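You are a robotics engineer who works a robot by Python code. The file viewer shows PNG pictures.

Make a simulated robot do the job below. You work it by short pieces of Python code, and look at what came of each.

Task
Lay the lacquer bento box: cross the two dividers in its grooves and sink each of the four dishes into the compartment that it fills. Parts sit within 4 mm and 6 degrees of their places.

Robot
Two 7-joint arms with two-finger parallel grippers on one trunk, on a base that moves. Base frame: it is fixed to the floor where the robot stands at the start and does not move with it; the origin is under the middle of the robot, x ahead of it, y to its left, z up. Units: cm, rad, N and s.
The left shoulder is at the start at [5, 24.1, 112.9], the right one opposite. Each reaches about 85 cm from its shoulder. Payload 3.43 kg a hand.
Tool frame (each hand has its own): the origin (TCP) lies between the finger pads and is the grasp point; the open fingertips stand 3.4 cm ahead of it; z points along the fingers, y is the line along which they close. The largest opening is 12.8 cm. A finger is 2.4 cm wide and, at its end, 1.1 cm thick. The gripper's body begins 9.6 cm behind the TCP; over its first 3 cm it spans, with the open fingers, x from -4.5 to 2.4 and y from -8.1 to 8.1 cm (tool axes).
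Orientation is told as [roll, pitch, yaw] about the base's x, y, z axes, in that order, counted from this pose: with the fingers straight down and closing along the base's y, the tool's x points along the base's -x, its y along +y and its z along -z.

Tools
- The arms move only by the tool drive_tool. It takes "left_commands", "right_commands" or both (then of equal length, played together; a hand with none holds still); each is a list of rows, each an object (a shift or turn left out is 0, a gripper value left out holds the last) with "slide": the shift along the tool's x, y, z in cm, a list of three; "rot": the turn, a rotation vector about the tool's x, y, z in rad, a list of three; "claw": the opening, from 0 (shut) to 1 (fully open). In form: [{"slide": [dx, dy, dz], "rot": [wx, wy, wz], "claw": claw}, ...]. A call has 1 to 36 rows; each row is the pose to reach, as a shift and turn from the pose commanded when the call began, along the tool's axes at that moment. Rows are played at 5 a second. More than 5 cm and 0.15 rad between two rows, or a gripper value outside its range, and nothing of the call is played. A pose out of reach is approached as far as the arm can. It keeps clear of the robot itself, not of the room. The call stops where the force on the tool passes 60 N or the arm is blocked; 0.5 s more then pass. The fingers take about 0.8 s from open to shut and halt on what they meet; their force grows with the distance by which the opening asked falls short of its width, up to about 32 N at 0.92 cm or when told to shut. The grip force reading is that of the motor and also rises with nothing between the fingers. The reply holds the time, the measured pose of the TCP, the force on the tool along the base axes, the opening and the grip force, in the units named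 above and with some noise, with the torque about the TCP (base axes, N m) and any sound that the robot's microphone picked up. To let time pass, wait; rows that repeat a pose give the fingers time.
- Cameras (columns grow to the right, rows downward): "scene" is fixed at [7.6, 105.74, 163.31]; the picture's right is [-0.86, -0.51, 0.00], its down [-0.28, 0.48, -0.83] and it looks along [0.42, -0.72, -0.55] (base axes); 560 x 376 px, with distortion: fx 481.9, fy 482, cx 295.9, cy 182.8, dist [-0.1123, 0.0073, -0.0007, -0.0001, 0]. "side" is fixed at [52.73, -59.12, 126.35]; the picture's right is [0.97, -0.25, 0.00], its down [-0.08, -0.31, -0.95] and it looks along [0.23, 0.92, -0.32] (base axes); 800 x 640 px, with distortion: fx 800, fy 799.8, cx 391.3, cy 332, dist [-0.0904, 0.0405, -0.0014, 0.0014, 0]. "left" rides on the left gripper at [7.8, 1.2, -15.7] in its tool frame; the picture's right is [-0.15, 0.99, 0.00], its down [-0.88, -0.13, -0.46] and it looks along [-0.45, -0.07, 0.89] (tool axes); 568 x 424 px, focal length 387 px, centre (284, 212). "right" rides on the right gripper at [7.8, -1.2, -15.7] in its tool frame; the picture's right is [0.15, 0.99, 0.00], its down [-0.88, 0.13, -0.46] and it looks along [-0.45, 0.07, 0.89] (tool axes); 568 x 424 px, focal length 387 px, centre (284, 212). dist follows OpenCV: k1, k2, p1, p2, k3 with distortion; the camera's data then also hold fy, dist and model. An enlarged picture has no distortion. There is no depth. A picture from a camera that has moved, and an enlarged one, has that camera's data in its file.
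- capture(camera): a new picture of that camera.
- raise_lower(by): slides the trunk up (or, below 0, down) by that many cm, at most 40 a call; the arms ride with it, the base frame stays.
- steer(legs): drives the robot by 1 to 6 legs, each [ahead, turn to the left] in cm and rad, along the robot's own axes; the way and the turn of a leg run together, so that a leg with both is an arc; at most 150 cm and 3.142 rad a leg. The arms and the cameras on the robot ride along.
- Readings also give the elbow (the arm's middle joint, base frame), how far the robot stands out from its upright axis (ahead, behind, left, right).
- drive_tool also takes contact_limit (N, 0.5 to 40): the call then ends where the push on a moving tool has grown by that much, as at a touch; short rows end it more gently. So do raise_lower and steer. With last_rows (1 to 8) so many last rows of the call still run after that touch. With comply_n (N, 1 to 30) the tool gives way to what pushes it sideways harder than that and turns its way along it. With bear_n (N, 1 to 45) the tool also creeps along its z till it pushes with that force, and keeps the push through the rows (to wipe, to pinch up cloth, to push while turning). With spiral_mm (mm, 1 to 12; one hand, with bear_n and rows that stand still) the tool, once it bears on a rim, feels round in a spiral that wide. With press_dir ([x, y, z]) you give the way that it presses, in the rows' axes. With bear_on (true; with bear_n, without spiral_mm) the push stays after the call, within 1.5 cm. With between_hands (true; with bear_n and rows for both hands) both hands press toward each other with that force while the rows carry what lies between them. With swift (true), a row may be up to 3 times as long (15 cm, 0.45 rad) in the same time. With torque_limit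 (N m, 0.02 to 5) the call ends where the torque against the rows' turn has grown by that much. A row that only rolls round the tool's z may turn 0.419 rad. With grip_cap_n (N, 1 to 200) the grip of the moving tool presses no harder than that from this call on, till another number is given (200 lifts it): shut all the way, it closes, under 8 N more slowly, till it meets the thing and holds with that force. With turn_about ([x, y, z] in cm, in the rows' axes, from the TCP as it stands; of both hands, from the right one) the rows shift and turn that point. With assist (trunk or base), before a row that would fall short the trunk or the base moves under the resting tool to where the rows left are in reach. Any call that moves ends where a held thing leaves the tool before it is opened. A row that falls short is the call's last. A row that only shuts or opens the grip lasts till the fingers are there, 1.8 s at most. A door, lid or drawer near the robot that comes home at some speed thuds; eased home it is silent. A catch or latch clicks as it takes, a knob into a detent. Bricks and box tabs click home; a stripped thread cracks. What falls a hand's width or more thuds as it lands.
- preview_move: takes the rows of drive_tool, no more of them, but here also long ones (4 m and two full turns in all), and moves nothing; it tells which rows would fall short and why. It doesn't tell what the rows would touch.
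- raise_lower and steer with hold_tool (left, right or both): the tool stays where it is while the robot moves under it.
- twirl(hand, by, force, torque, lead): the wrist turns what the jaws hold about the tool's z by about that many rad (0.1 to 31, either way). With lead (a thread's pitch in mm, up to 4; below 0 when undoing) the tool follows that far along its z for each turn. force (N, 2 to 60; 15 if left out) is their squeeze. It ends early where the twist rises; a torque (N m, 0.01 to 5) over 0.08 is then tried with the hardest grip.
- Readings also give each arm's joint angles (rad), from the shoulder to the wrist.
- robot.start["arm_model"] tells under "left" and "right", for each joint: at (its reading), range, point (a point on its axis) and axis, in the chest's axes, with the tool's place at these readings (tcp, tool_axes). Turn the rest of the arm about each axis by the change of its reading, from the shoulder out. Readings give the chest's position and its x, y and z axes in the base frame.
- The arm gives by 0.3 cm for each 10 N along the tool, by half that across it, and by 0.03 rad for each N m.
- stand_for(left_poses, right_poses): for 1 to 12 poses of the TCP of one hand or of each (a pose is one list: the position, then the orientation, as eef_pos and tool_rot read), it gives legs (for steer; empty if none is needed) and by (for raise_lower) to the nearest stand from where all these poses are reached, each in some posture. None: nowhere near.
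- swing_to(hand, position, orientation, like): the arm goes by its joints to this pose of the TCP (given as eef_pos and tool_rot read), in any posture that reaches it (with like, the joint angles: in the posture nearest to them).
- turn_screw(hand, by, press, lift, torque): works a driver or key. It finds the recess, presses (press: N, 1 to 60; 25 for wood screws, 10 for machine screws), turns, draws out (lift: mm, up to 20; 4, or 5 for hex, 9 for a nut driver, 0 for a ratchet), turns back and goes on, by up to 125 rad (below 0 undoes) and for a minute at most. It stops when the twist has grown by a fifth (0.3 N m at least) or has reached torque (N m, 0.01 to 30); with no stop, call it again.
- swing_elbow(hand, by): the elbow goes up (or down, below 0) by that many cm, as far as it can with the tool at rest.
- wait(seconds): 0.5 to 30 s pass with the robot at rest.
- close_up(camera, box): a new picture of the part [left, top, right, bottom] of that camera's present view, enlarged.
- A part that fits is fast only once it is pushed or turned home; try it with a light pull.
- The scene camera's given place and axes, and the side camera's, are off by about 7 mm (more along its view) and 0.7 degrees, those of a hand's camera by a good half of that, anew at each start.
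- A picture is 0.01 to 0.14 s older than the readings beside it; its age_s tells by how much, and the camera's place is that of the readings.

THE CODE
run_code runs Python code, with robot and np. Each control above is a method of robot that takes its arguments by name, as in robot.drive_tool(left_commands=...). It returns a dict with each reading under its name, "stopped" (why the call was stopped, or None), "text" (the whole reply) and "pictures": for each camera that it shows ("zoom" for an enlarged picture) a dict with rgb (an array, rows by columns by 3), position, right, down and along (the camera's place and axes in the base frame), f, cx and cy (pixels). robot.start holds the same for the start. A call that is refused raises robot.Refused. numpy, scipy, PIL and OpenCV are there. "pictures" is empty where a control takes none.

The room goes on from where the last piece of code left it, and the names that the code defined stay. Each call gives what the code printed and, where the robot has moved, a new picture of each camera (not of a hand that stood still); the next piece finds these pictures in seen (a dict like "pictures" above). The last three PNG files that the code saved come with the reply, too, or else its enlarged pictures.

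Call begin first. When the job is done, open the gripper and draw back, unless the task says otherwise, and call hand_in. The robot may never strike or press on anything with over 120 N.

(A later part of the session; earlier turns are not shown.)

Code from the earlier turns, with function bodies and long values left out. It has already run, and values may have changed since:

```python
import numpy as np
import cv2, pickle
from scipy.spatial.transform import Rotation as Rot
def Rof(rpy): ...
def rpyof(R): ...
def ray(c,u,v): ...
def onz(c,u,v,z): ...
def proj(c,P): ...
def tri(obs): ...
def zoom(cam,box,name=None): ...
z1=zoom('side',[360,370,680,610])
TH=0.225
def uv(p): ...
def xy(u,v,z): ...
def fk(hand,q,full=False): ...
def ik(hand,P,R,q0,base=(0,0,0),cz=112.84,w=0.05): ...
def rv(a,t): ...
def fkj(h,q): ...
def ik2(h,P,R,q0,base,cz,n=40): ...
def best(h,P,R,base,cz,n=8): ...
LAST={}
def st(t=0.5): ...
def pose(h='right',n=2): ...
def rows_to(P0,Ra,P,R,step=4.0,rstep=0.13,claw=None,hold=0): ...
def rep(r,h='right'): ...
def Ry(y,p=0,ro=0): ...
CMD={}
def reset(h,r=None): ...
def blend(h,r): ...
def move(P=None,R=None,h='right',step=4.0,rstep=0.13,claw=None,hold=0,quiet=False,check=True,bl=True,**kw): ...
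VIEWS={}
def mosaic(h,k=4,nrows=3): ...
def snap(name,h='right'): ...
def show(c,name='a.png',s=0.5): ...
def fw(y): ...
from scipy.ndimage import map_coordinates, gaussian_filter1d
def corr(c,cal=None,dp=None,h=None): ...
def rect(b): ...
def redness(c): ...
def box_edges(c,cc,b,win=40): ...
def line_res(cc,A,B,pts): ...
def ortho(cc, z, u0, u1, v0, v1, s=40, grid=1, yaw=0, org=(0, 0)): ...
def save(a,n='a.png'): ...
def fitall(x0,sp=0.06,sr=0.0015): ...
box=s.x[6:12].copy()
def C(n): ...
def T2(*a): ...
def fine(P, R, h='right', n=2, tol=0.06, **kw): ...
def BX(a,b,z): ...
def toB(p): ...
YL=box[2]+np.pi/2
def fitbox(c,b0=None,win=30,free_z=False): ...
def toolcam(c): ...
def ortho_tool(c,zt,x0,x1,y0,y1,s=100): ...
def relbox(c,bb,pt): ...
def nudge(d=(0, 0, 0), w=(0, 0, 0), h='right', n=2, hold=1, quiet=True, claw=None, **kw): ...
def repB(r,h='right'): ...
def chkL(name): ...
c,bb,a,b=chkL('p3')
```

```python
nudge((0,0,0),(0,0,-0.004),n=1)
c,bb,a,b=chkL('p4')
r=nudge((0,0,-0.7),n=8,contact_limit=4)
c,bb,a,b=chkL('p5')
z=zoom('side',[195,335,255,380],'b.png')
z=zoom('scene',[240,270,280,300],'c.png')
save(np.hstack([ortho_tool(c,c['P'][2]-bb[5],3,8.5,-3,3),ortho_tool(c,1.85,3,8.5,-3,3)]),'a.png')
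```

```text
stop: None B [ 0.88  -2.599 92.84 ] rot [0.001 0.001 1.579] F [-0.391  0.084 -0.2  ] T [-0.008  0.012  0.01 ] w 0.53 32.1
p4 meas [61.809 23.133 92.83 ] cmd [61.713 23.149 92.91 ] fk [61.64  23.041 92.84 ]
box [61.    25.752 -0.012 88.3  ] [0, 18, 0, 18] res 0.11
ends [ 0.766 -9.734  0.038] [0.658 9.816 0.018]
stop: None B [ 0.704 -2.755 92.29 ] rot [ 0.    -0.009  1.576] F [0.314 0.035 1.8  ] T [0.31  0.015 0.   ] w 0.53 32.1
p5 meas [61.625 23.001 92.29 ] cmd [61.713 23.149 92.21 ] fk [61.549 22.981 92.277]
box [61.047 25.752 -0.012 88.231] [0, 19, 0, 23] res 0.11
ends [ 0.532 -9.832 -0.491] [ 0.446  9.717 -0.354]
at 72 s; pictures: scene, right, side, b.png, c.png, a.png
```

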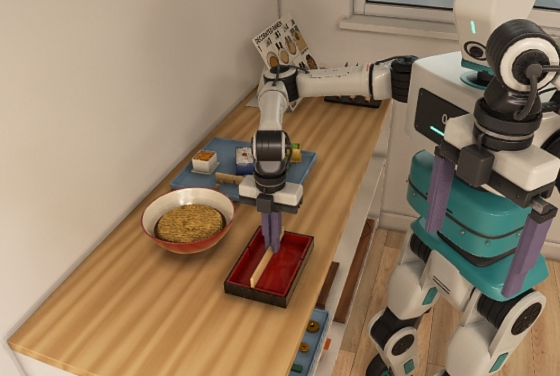

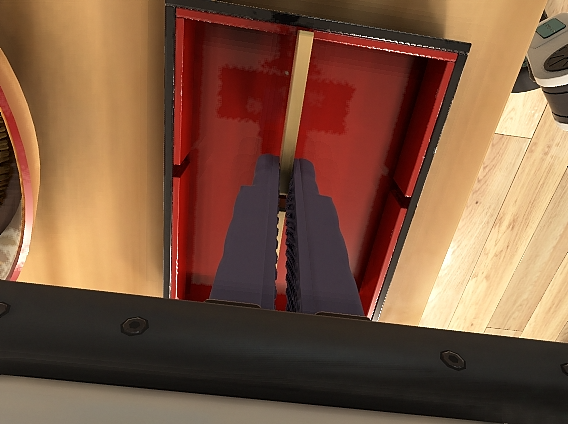

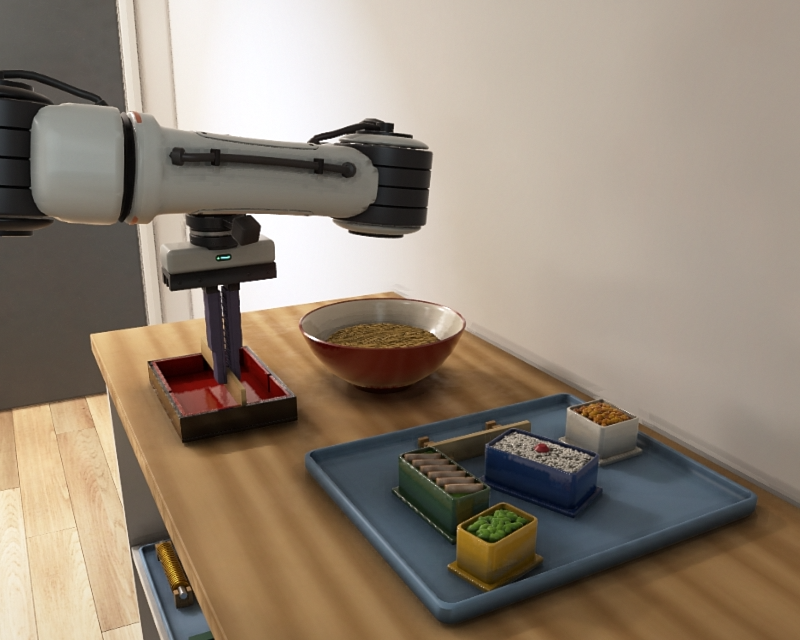

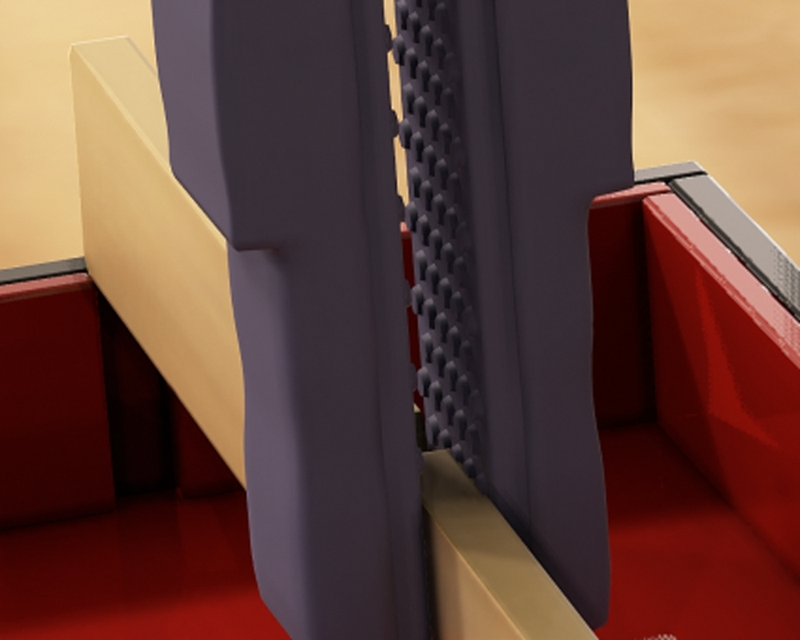

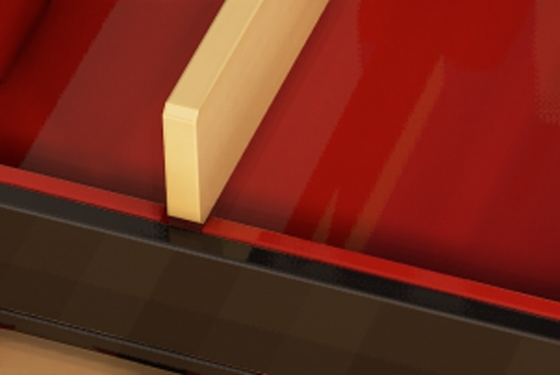

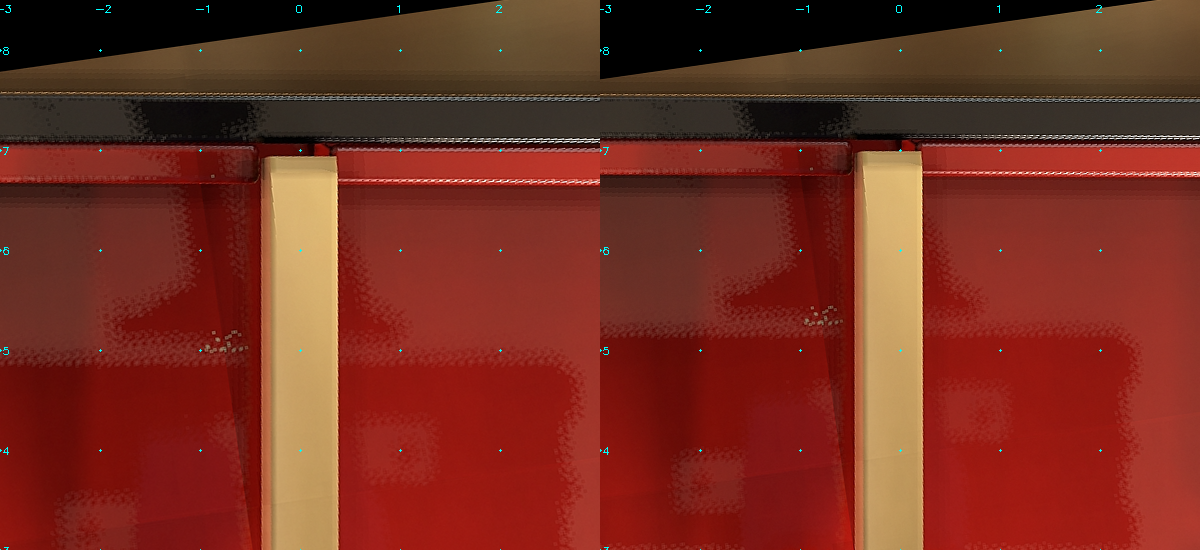

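```python
for n in ['b1','d3','p0','p1','p2','p3','p4','p5']: print(n,toolcam(VIEWS[n])['position'],toolcam(VIEWS[n])['along'])
for i in range(5):
    r=nudge((0.03,0,0),(0,0,-0.003),n=1,hold=2)
    Bm=rv([0,0,1],TH+box[2])
    if (Bm.T@r['right_ft_torque'])[0]<0.12: break
c=snap('p6')
z=zoom('side',[195,335,255,380],'b.png')
z=zoom('scene',[240,270,280,300],'c.png')
z=zoom('side',[150,330,290,440],'a.png')
```

```text
b1 [  7.558  -0.96  -15.707] [-0.446  0.059  0.893]
d3 [  7.522  -0.839 -15.709] [-0.445  0.058  0.893]
p0 [  7.537  -0.78  -15.669] [-0.445  0.057  0.894]
p1 [  7.445  -0.779 -15.65 ] [-0.446  0.059  0.893]
p2 [  7.599  -0.828 -15.61 ] [-0.444  0.06   0.894]
p3 [  7.563  -0.804 -15.753] [-0.445  0.057  0.894]
p4 [  7.553  -0.806 -15.763] [-0.445  0.057  0.894]
p5 [  7.39   -0.991 -15.664] [-0.447  0.059  0.893]
stop: None B [ 0.856 -2.808 92.22 ] rot [-0.003  0.002  1.569] F [-0.7   -0.872  0.6  ] T [0.022 0.006 0.03 ] w 0.53 31.8
p6 meas [61.776 22.946 92.25 ] cmd [61.743 23.149 92.21 ] fk [61.651 23.022 92.329]
at 73 s; pictures: scene, side, b.png, c.png, a.png
```

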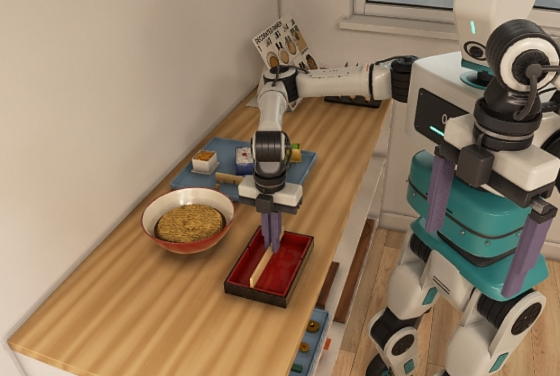

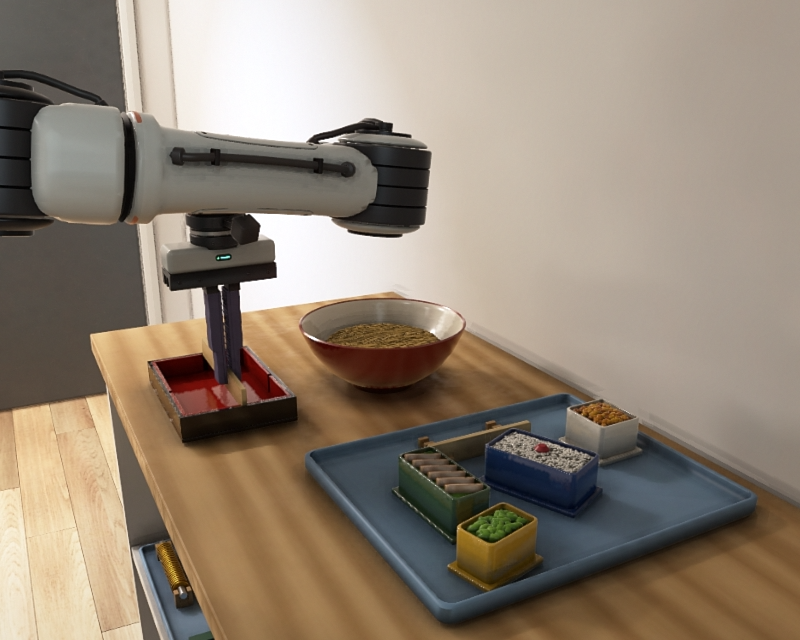

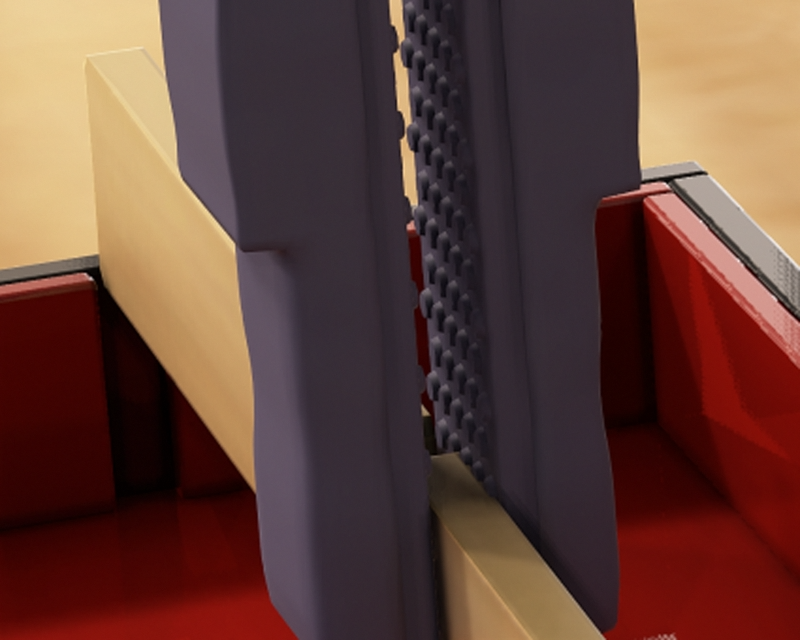

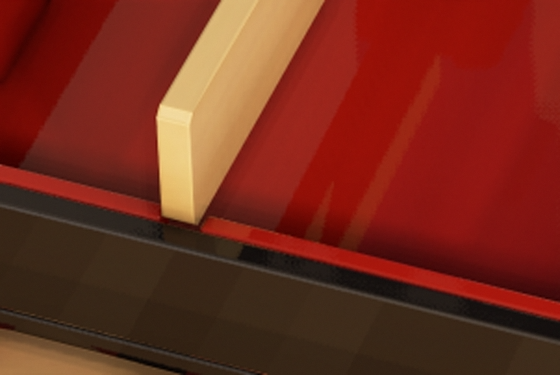

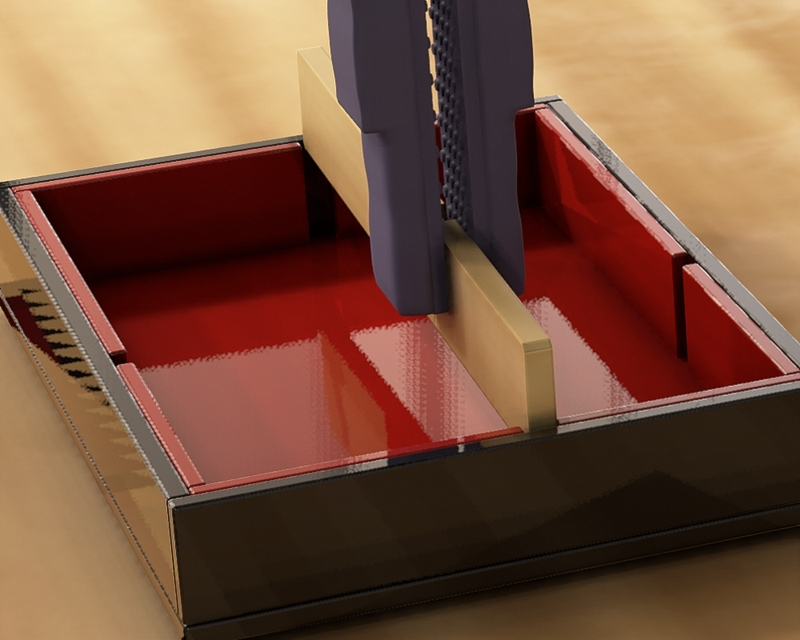

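```python
r=nudge((0,0.05,-0.6),(-0.018,0,0),n=6,contact_limit=5)
if not r['stopped']: r=nudge((0,0,-2.2),n=14,contact_limit=6)
z=zoom('side',[150,330,290,440],'a.png')
z=zoom('scene',[220,215,325,310],'c.png')
```

```text
stop: None B [ 0.644 -2.701 91.55 ] rot [-0.004  0.02   1.57 ] F [-0.015 -1.02  -0.6  ] T [-0.022 -0.006  0.01 ] w 0.53 32.1
stop: stopped in row 13 (right hand): the force on the tool changed by as much as was asked; the commanded pose now lies on the row's line, as far along as the tool got B [ 0.758 -2.644 90.24 ] rot [-0.003  0.021  1.569] F [ 0.132 -0.335  1.6  ] T [-0.085 -0.012 -0.02 ] w 0.53 32.3
  > stopped in row 13 (right hand): the force on the tool changed by as much as was asked; the commanded pose now lies on the row's line, as far along as the tool got
at 78 s; pictures: scene, right, side, a.png, c.png
```

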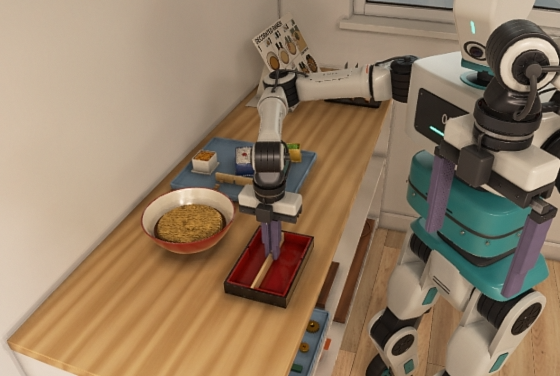

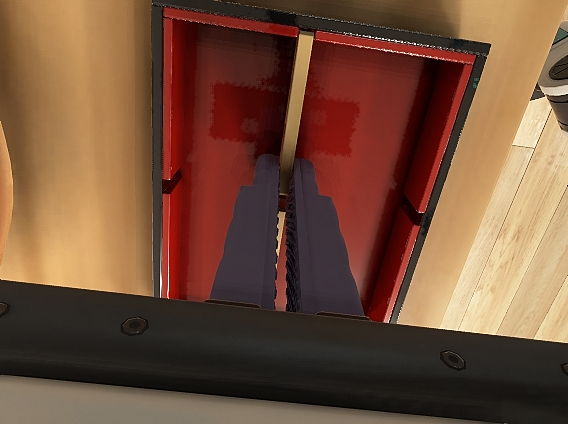

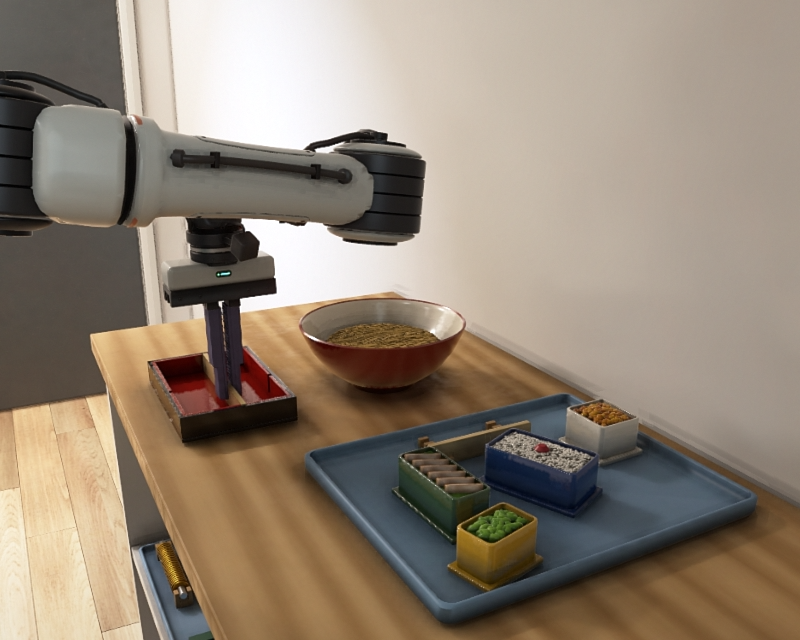

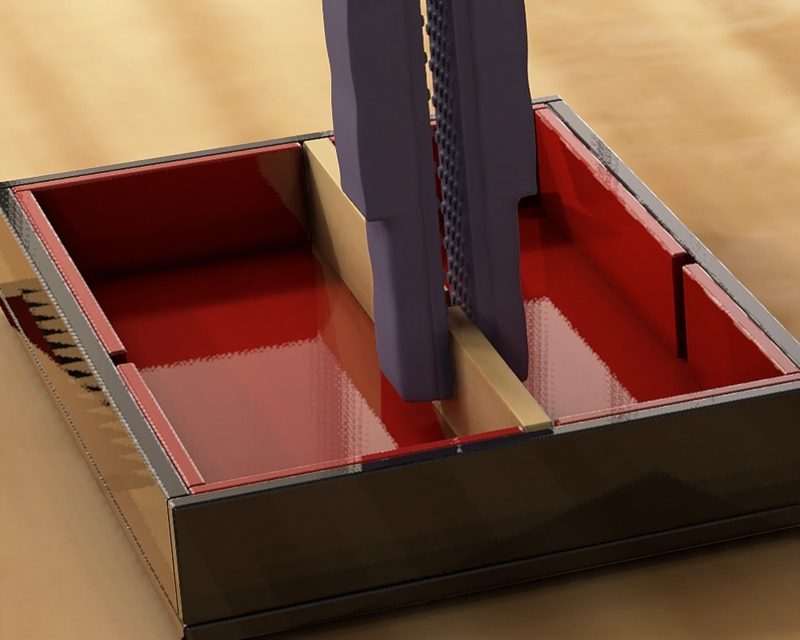

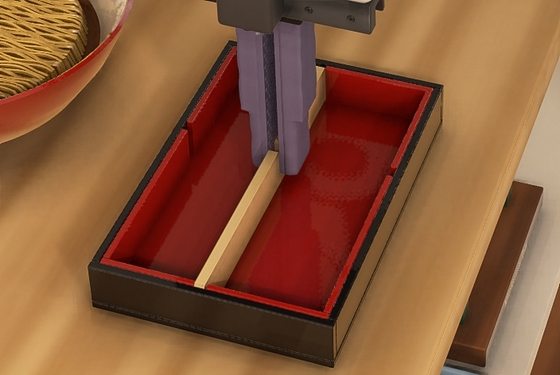

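```python
r=nudge((0,0,0),n=1,hold=2,claw=0.19)
move(BX(0.73,-2.62,96),Ry(YL),step=1.5)
move(BX(-1.5,0,103),Ry(box[2]))
c=snap('b7');bb=fitbox(c)
save(ortho(corr(c),bb[5],-8,8,-11.5,11.5,50,1,bb[2],bb[:2]),'a.png')
# camera pose in the read tool frame, all views
A=[]
for n,v in VIEWS.items():
    if 'Pf' not in v: continue
    M=np.array([v['right'],v['down'],v['along']]).T
    A.append(np.r_[v['R'].T@(v['position']-v['P']),Rot.from_matrix(v['R'].T@M).as_rotvec(),v['Rf'].T@(v['position']-v['Pf'])]);print(n,A[-1])
A=np.array(A);print(A.mean(0),A.std(0))
```

```text
stop: None B [ 0.743 -2.713 90.19 ] rot [-0.003  0.021  1.569] F [0.259 0.251 0.3  ] T [-0.034 -0.013 -0.01 ] w 2.44 0.0
right stop: None uvz [61.632 23.03  95.86 ] rot [0.004 0.005 1.555] F [ 0.203 -0.457 -0.2  ] w 2.44 g 0.1
  > right joints allow a turn about the tool's z of: [5.76, -0.175]
right stop: None uvz [ 59.465  25.619 102.95 ] rot [ 0.003 -0.002 -0.017] F [ 0.181 -0.554  0.9  ] w 2.44 g 0.1
  > right joints allow a turn about the tool's z of: [4.189, -1.745]
b7 meas [ 59.492  25.602 102.93 ] cmd [ 59.464  25.721 102.983] fk [ 59.44   25.673 102.909]
box [60.94  25.786 -0.012 88.149] [42, 20, 42, 27] res 0.13
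b0 [  7.771  -1.055 -15.788  -0.389  -0.337   1.397   7.733  -1.086 -15.862]
b1 [  7.781  -1.183 -15.737  -0.391  -0.337   1.396   7.803  -1.205 -15.706]
b2 [  7.744  -0.98  -15.867  -0.389  -0.337   1.396   7.681  -1.068 -15.746]
b3 [  7.811  -1.023 -15.772  -0.388  -0.335   1.395   7.795  -1.003 -15.743]
b4 [  7.846  -1.249 -15.599  -0.39   -0.336   1.395   7.805  -1.07  -15.637]
b5 [  7.982  -1.165 -15.687  -0.392  -0.333   1.394   7.847  -1.089 -15.717]
b6 [  7.836  -1.127 -15.685  -0.389  -0.336   1.394   7.843  -1.265 -15.693]
d0 [  7.799  -1.054 -15.686  -0.388  -0.334   1.396   7.946  -1.07  -15.649]
d1 [  7.762  -1.287 -15.813  -0.39   -0.337   1.397   7.771  -1.283 -15.733]
d2 [  7.835  -1.15  -15.737  -0.391  -0.336   1.396   7.839  -1.087 -15.717]
d3 [  7.746  -1.063 -15.739  -0.39   -0.338   1.395   7.798  -1.113 -15.688]
p0 [  7.76   -1.003 -15.7    -0.388  -0.339   1.394   7.733  -1.211 -15.727]
p1 [  7.668  -1.002 -15.68   -0.39   -0.338   1.395   7.635  -1.163 -15.664]
p2 [  7.821  -1.051 -15.64   -0.39   -0.335   1.394   7.66   -1.136 -15.632]
p3 [  7.786  -1.027 -15.783  -0.388  -0.339   1.393   7.684  -1.218 -15.782]
p4 [  7.776  -1.029 -15.793  -0.388  -0.339   1.393   7.684  -1.218 -15.782]
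p5 [  7.613  -1.214 -15.694  -0.391  -0.339   1.393   7.609  -1.285 -15.7  ]
p6 [  7.69   -1.051 -15.712  -0.392  -0.337   1.396   7.737  -1.17  -15.645]
b7 [  7.892  -0.956 -15.524  -0.392  -0.338   1.395   7.811  -1.024 -15.56 ]
[  7.785  -1.088 -15.718  -0.39   -0.337   1.395   7.759  -1.145 -15.704] [0.079 0.092 0.077 0.001 0.002 0.001 0.084 0.084 0.065]
at 84 s; pictures: scene, right, side, a.png
```

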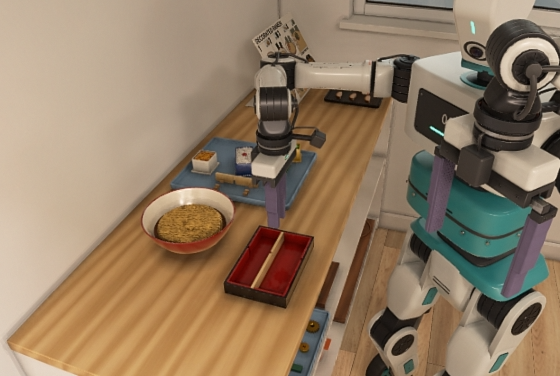

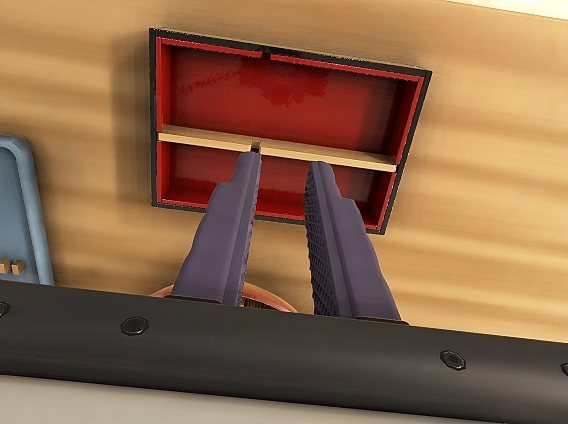

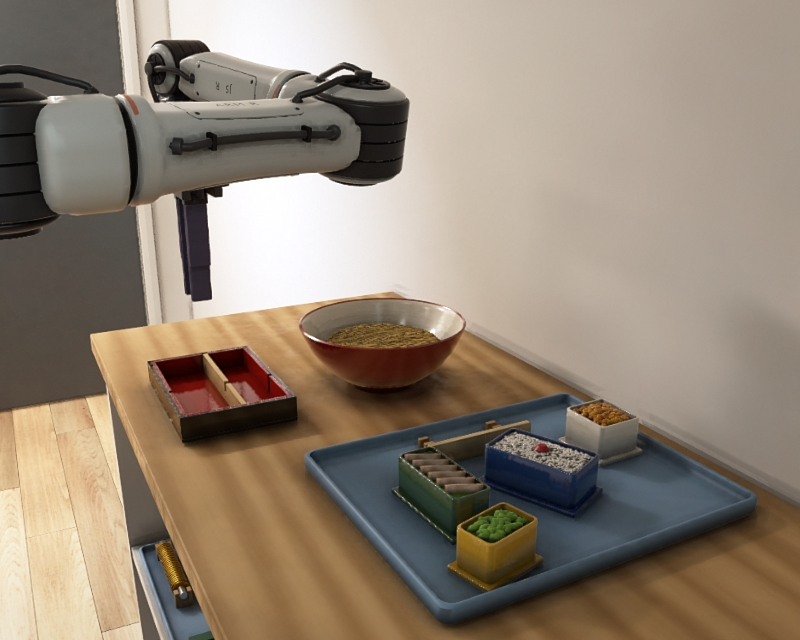

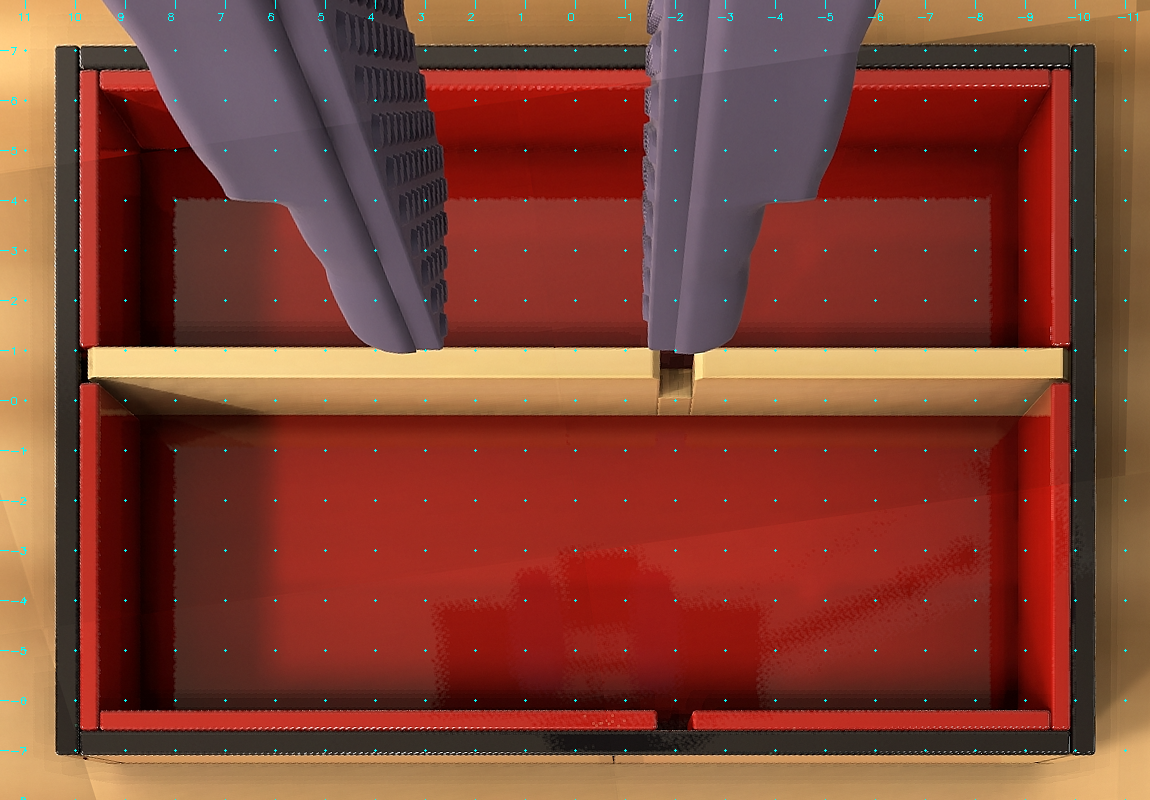

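```python
TC={k:v for k,v in toolcam(VIEWS['b1']).items() if k in('position','right','down','along')}
def fixpose(c):
    cc=corr(c);M=np.array([cc['right'],cc['down'],cc['along']]).T;Mt=np.array([TC['right'],TC['down'],TC['along']]).T
    c['Pr'],c['Rr']=c.get('Pr',c['P']),c.get('Rr',c['R'])
    c['R']=Rot.from_matrix(M@Mt.T).as_matrix();c['P']=cc['position']-c['R']@TC['position']
_snap=snap
def snap(name,h='right'):
    c=_snap(name,h);fixpose(c);print('  cam-tool',uv(c['P']),'yaw',round(rpyof(c['R'])[2]-TH,4));return c
move(xy(72,6,103),Ry(0))
move(xy(80.75,-3.5,100),Ry(0))
move(xy(80.75,-3.5,93),Ry(0),step=2)
c=snap('d4')
save(ortho_tool(c,c['P'][2]-88.25,-9,8,-4,4,50),'a.png')
```

```text
right stop: None uvz [ 72.273   6.058 102.99 ] rot [0.004 0.    0.006] F [-0.12  -0.075 -0.7  ] w 2.44 g 0.0
  > right joints allow a turn about the tool's z of: [4.712, -1.222]
right stop: None uvz [80.851 -3.527 99.96 ] rot [0.002 0.    0.006] F [-0.268 -1.17   0.6  ] w 2.44 g 0.0
  > right joints allow a turn about the tool's z of: [5.061, -0.873]
right stop: None uvz [80.839 -3.401 92.91 ] rot [-0.002  0.001  0.006] F [-0.402 -1.755  0.8  ] w 2.44 g 0.1
  > right joints allow a turn about the tool's z of: [5.061, -0.873]
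d4 meas [80.851 -3.394 92.95 ] cmd [80.765 -3.484 92.985] fk [80.725 -3.384 92.96 ]
  cam-tool [80.765 -3.295 92.976] yaw 0.0053
at 89 s; pictures: scene, right, side, a.png
```

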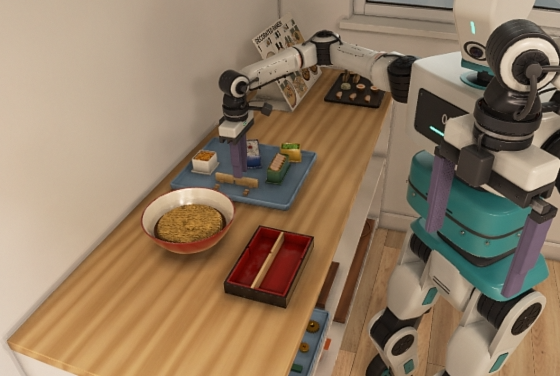

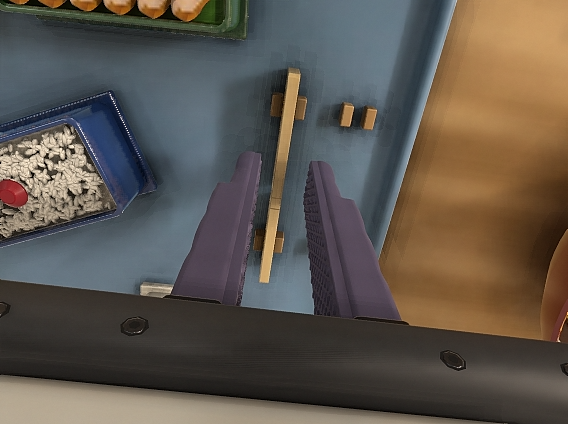

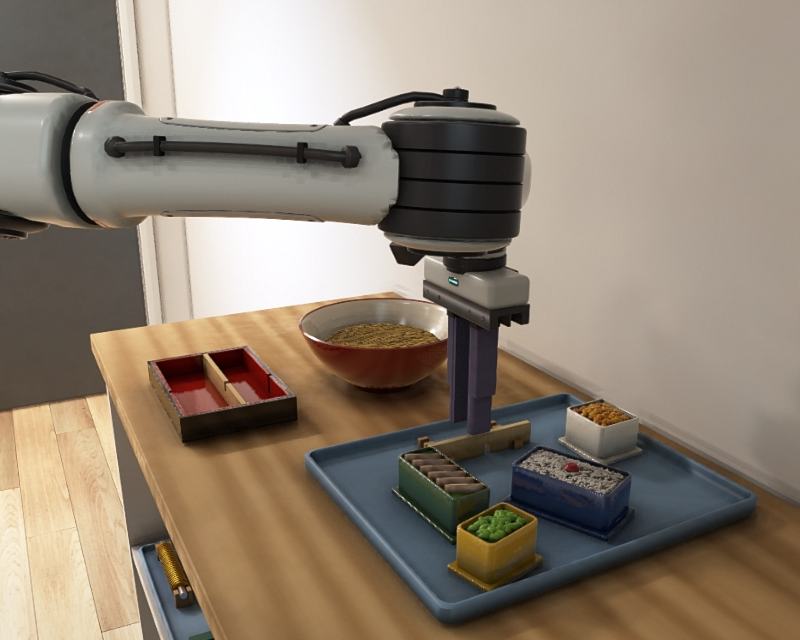

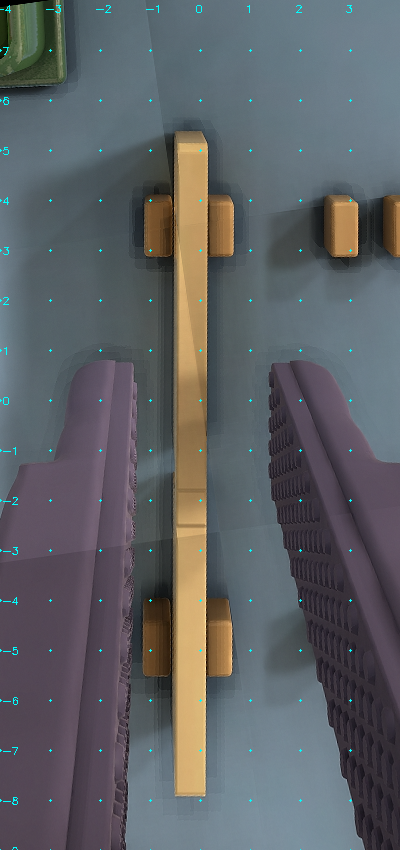

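```python
z1b=zoom('side',[360,370,680,610],'a.png');z3b=zoom('scene',[160,120,330,230],'b.png')
save(cv2.absdiff(z1b['rgb'],z1['rgb']),'c.png')
print(LAST['text'])
```

```text
clock: 88.7
left_eef_pos: [11.72, 54.97, 124.09]
left_tool_rot: [0.0, -0.001, 1.024]
left_force: [0.0, -0.1, 0.1]
left_mean force: [0.18, 0.06, 0.11]
left_ft_torque: [0.03, 0.0, -0.01]
left_gripper_width: 12.78
left_finger_force: 0.1
left_joint angles: [-0.284, 2.388, 0.717, 1.724, 2.389, -1.681, 0.621]
left_elbow: [-15.21, 42.08, 142.97]
right_eef_pos: [79.57, 14.73, 92.95]
right_tool_rot: [0.0, 0.001, 0.231]
right_force: [0.2, -0.9, -0.4]
right_mean force: [-0.08, 0.02, -0.04]
right_ft_torque: [0.0, -0.02, 0.02]
right_gripper_width: 2.44
right_finger_force: 0.1
right_joint angles: [1.25, 1.497, -1.363, 1.707, -1.609, 1.461, -2.136]
right_elbow: [67.66, -12.92, 119.74]
trunk travel left (down, up): [-38.0, 2.1]
robot x, y, heading: [16.17, 7.81, 1.022]
stands out: [45.1, 28.0, 51.9, 60.2]
chest position: [16.05, 7.87, 120.81]
chest axes: [[0.5194, 0.8545, 0.0], [-0.8545, 0.5194, 0.0], [0.0, 0.0, 1.0]]
at 89 s; pictures: a.png, b.png, c.png
```

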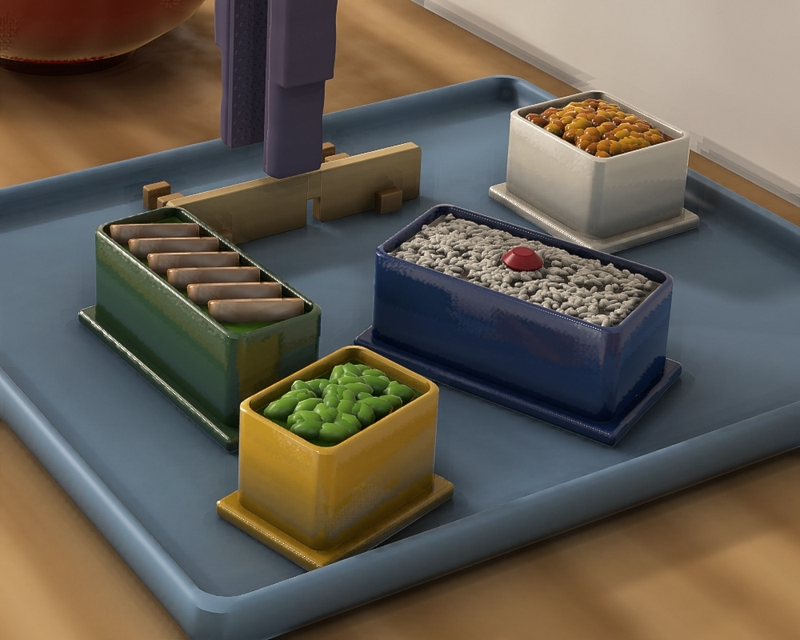

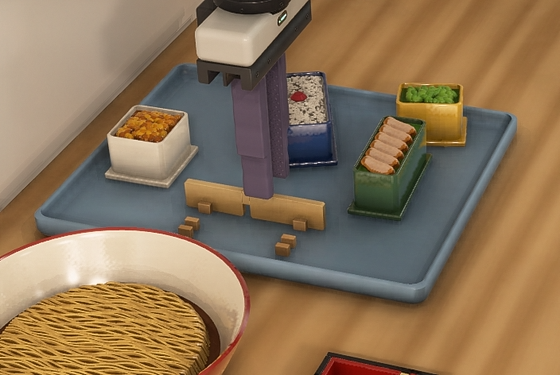

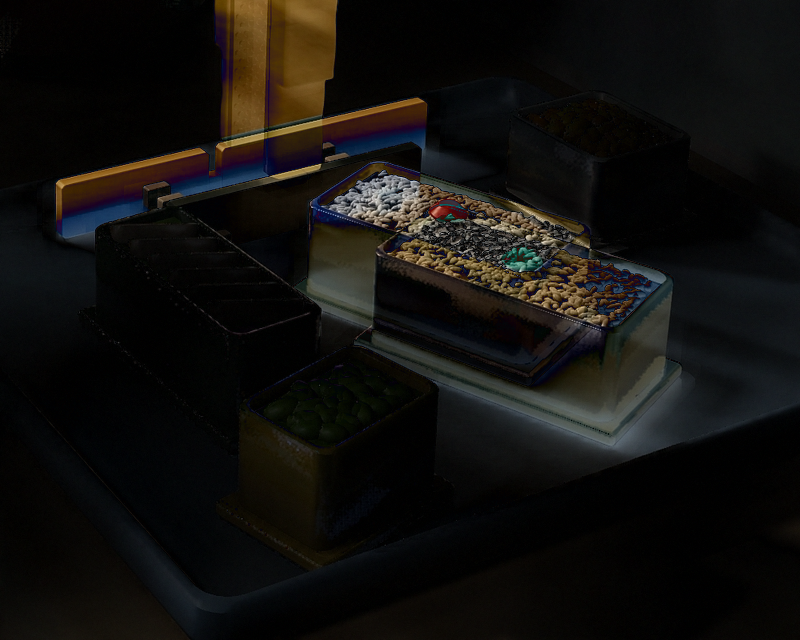

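```python
r=nudge((0,-0.1,-2.85),(0,0,-0.003),n=5,contact_limit=5)
if not r['stopped']:
    r=move(claw=0.0,hold=2)
    c=snap('d5')
    P=CMD['right'][0].copy()
    r=move(P+[0,0,2],step=0.5,contact_limit=12)
    if not r['stopped']: r=move(P+[0,0,11],step=2)
    c=snap('d6')
    save(np.hstack([ortho_tool(VIEWS['d5'],1.85,-4,8.5,-1.5,1.5,80),ortho_tool(c,1.85,-4,8.5,-1.5,1.5,80),ortho_tool(c,4.5,-4,8.5,-1.5,1.5,80)]),'a.png')
```

```text
stop: None B [ 20.169 -29.091  89.93 ] rot [0.004 0.001 0.009] F [-0.705  0.05  -0.1  ] T [-0.024 -0.015 -0.02 ] w 2.44 0.0
right stop: None uvz [80.665 -3.577 90.04 ] rot [ 0.003  0.    -0.002] F [-0.228  1.694  1.4  ] w 0.48 g 31.9
  > right joints allow a turn about the tool's z of: [5.061, -0.873]
d5 meas [80.665 -3.577 90.04 ] cmd [80.747 -3.582 90.119] fk [80.543 -3.599 90.085]
  cam-tool [80.735 -3.599 90.03 ] yaw 0.0003
right stop: None uvz [80.784 -3.553 92.13 ] rot [ 0.002  0.001 -0.004] F [0.382 0.323 0.2  ] w 0.48 g 31.9
  > right joints allow a turn about the tool's z of: [5.061, -0.873]
right stop: None uvz [ 80.661  -3.504 101.17 ] rot [ 0.002  0.001 -0.004] F [-0.496  0.524 -0.6  ] w 0.48 g 31.7
  > right joints allow a turn about the tool's z of: [5.061, -0.873]
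d6 meas [ 80.684  -3.54  101.12 ] cmd [ 80.733  -3.569 101.128] fk [ 80.604  -3.528 101.122]
  cam-tool [ 80.684  -3.4   101.143] yaw -0.0038
at 95 s; pictures: scene, right, side, a.png
```

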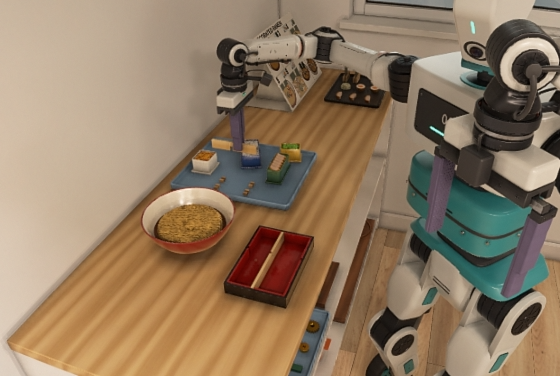

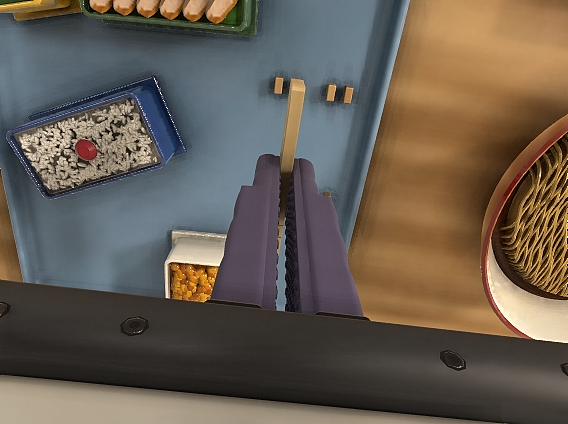

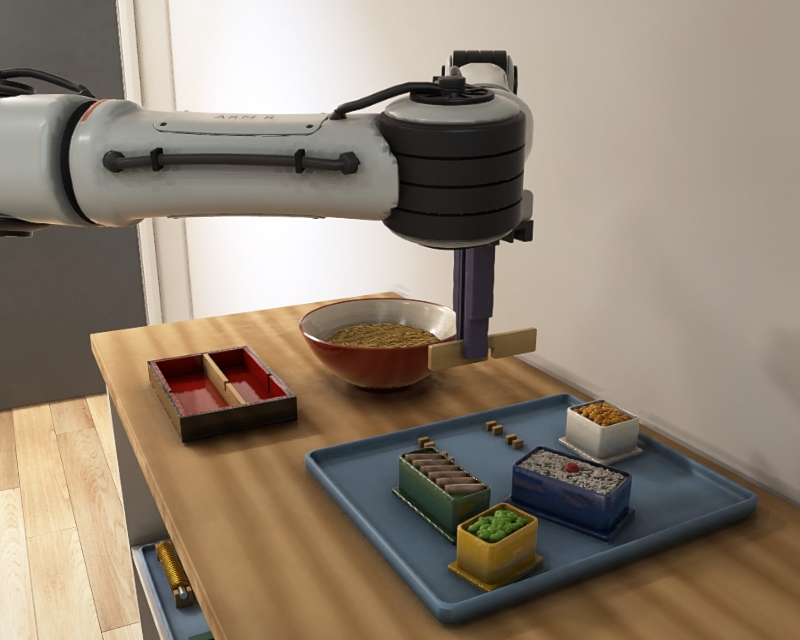

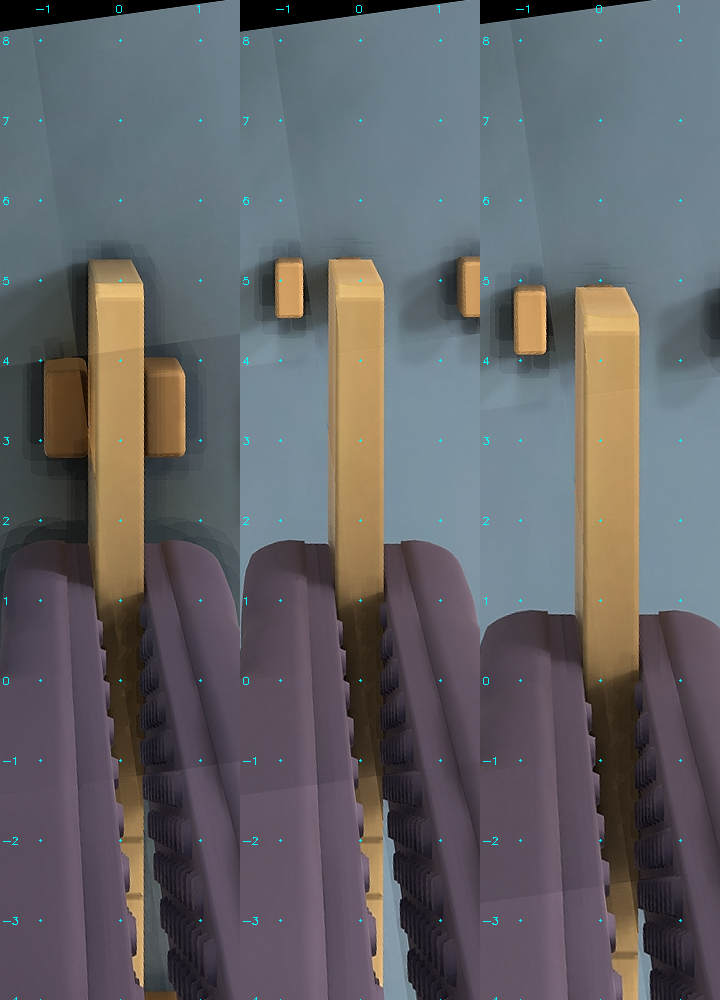

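```python
def box_edges(c,cc,b,win=40):
    im=c['rgb'].astype(np.float32);K=rect(b);out=[]
    cen=proj(cc,K.mean(0))[0];win=max(win,14)
    for e in range(4):
        A,B=K[e],K[(e+1)%4];pts=[]
        for t in np.linspace(0.04,0.96,70):
            p=proj(cc,A+(B-A)*t)[0];d=proj(cc,A+(B-A)*(t+0.01))[0]-p;d/=np.linalg.norm(d);n=np.array([-d[1],d[0]])
            if n@(cen-p)<0:n=-n
            s=np.arange(-win-10,win+7,0.5);q=p+s[:,None]*n
            if q.min()<3 or q[:,0].max()>im.shape[1]-4 or q[:,1].max()>im.shape[0]-4: continue
            pr=np.mean([[map_coordinates(im[...,k],[(q+o*d)[:,1],(q+o*d)[:,0]],order=1) for k in range(3)] for o in (-2,0,2)],0)
            red=(pr[0]>1.9*pr[1])&(pr[0]>100);blk=(pr.max(0)<95)&(pr[0]-pr[1]<25)
            i=np.argmax(red)
            if not red.any() or i<26 or i>len(s)-13 or not red[i:i+10].all() or blk[i-26:i-10].mean()<0.6: continue
            x=pr[0]-pr[1];lev=0.5*(np.median(x[i+4:i+12])+np.median(x[i-24:i-12]))
            j=i+6
            while x[j]>lev and j>0:j-=1
            f=(lev-x[j])/(x[j+1]-x[j]);pts.append(q[j]+f*0.5*n)
        out.append(np.array(pts).reshape(-1,2))
    return out
def chkS(name):
    c=snap(name);bb=fitbox(c,win=22)
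    a,m,b=relbox(c,bb,[4.93,0,4.45]),relbox(c,bb,[-2.3,0,4.45]),relbox(c,bb,[-7.98,0,4.45]);print('near',a,'slot',m,'far',b);return c,bb,a,m,b
move(xy(66,8,102),Ry(0))
move(BX(-1.55,-2.02,99),Ry(box[2]))
move(BX(-1.55,-2.02,93.2),Ry(box[2]),step=1.5,contact_limit=4)
c,bb,a,m,b=chkS('q0');show(c,'a.png')
z=zoom('side',[150,330,290,440],'b.png')
save(ortho_tool(c,c['P'][2]-bb[5],-4,8,-4,4,70),'c.png')
```

```text
right stop: None uvz [ 66.116   8.155 102.08 ] rot [ 0.     0.001 -0.004] F [ 0.794  0.331 -0.9  ] w 0.48 g 32.7
  > right joints allow a turn about the tool's z of: [4.363, -1.396]
right stop: None uvz [59.142 23.805 99.06 ] rot [ 0.002  0.002 -0.015] F [-0.652 -0.159  0.5  ] w 0.48 g 31.5
  > right joints allow a turn about the tool's z of: [4.189, -1.745]
right stop: None uvz [59.657 23.769 93.1  ] rot [ 0.002  0.003 -0.013] F [-0.022 -0.097  0.2  ] w 0.48 g 32.3
  > right joints allow a turn about the tool's z of: [4.189, -1.745]
q0 meas [59.652 23.75  93.12 ] cmd [59.433 23.755 93.183] fk [59.667 23.617 93.086]
  cam-tool [59.615 23.679 92.972] yaw -0.0125
box [61.022 25.699 -0.012 88.138] [65, 35, 55, 47] res 0.3
near [-6.341 -2.032  0.418] slot [ 0.889 -2.033  0.369] far [ 6.569 -2.033  0.331]
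at 101 s; pictures: scene, right, side, a.png, b.png, c.png
```

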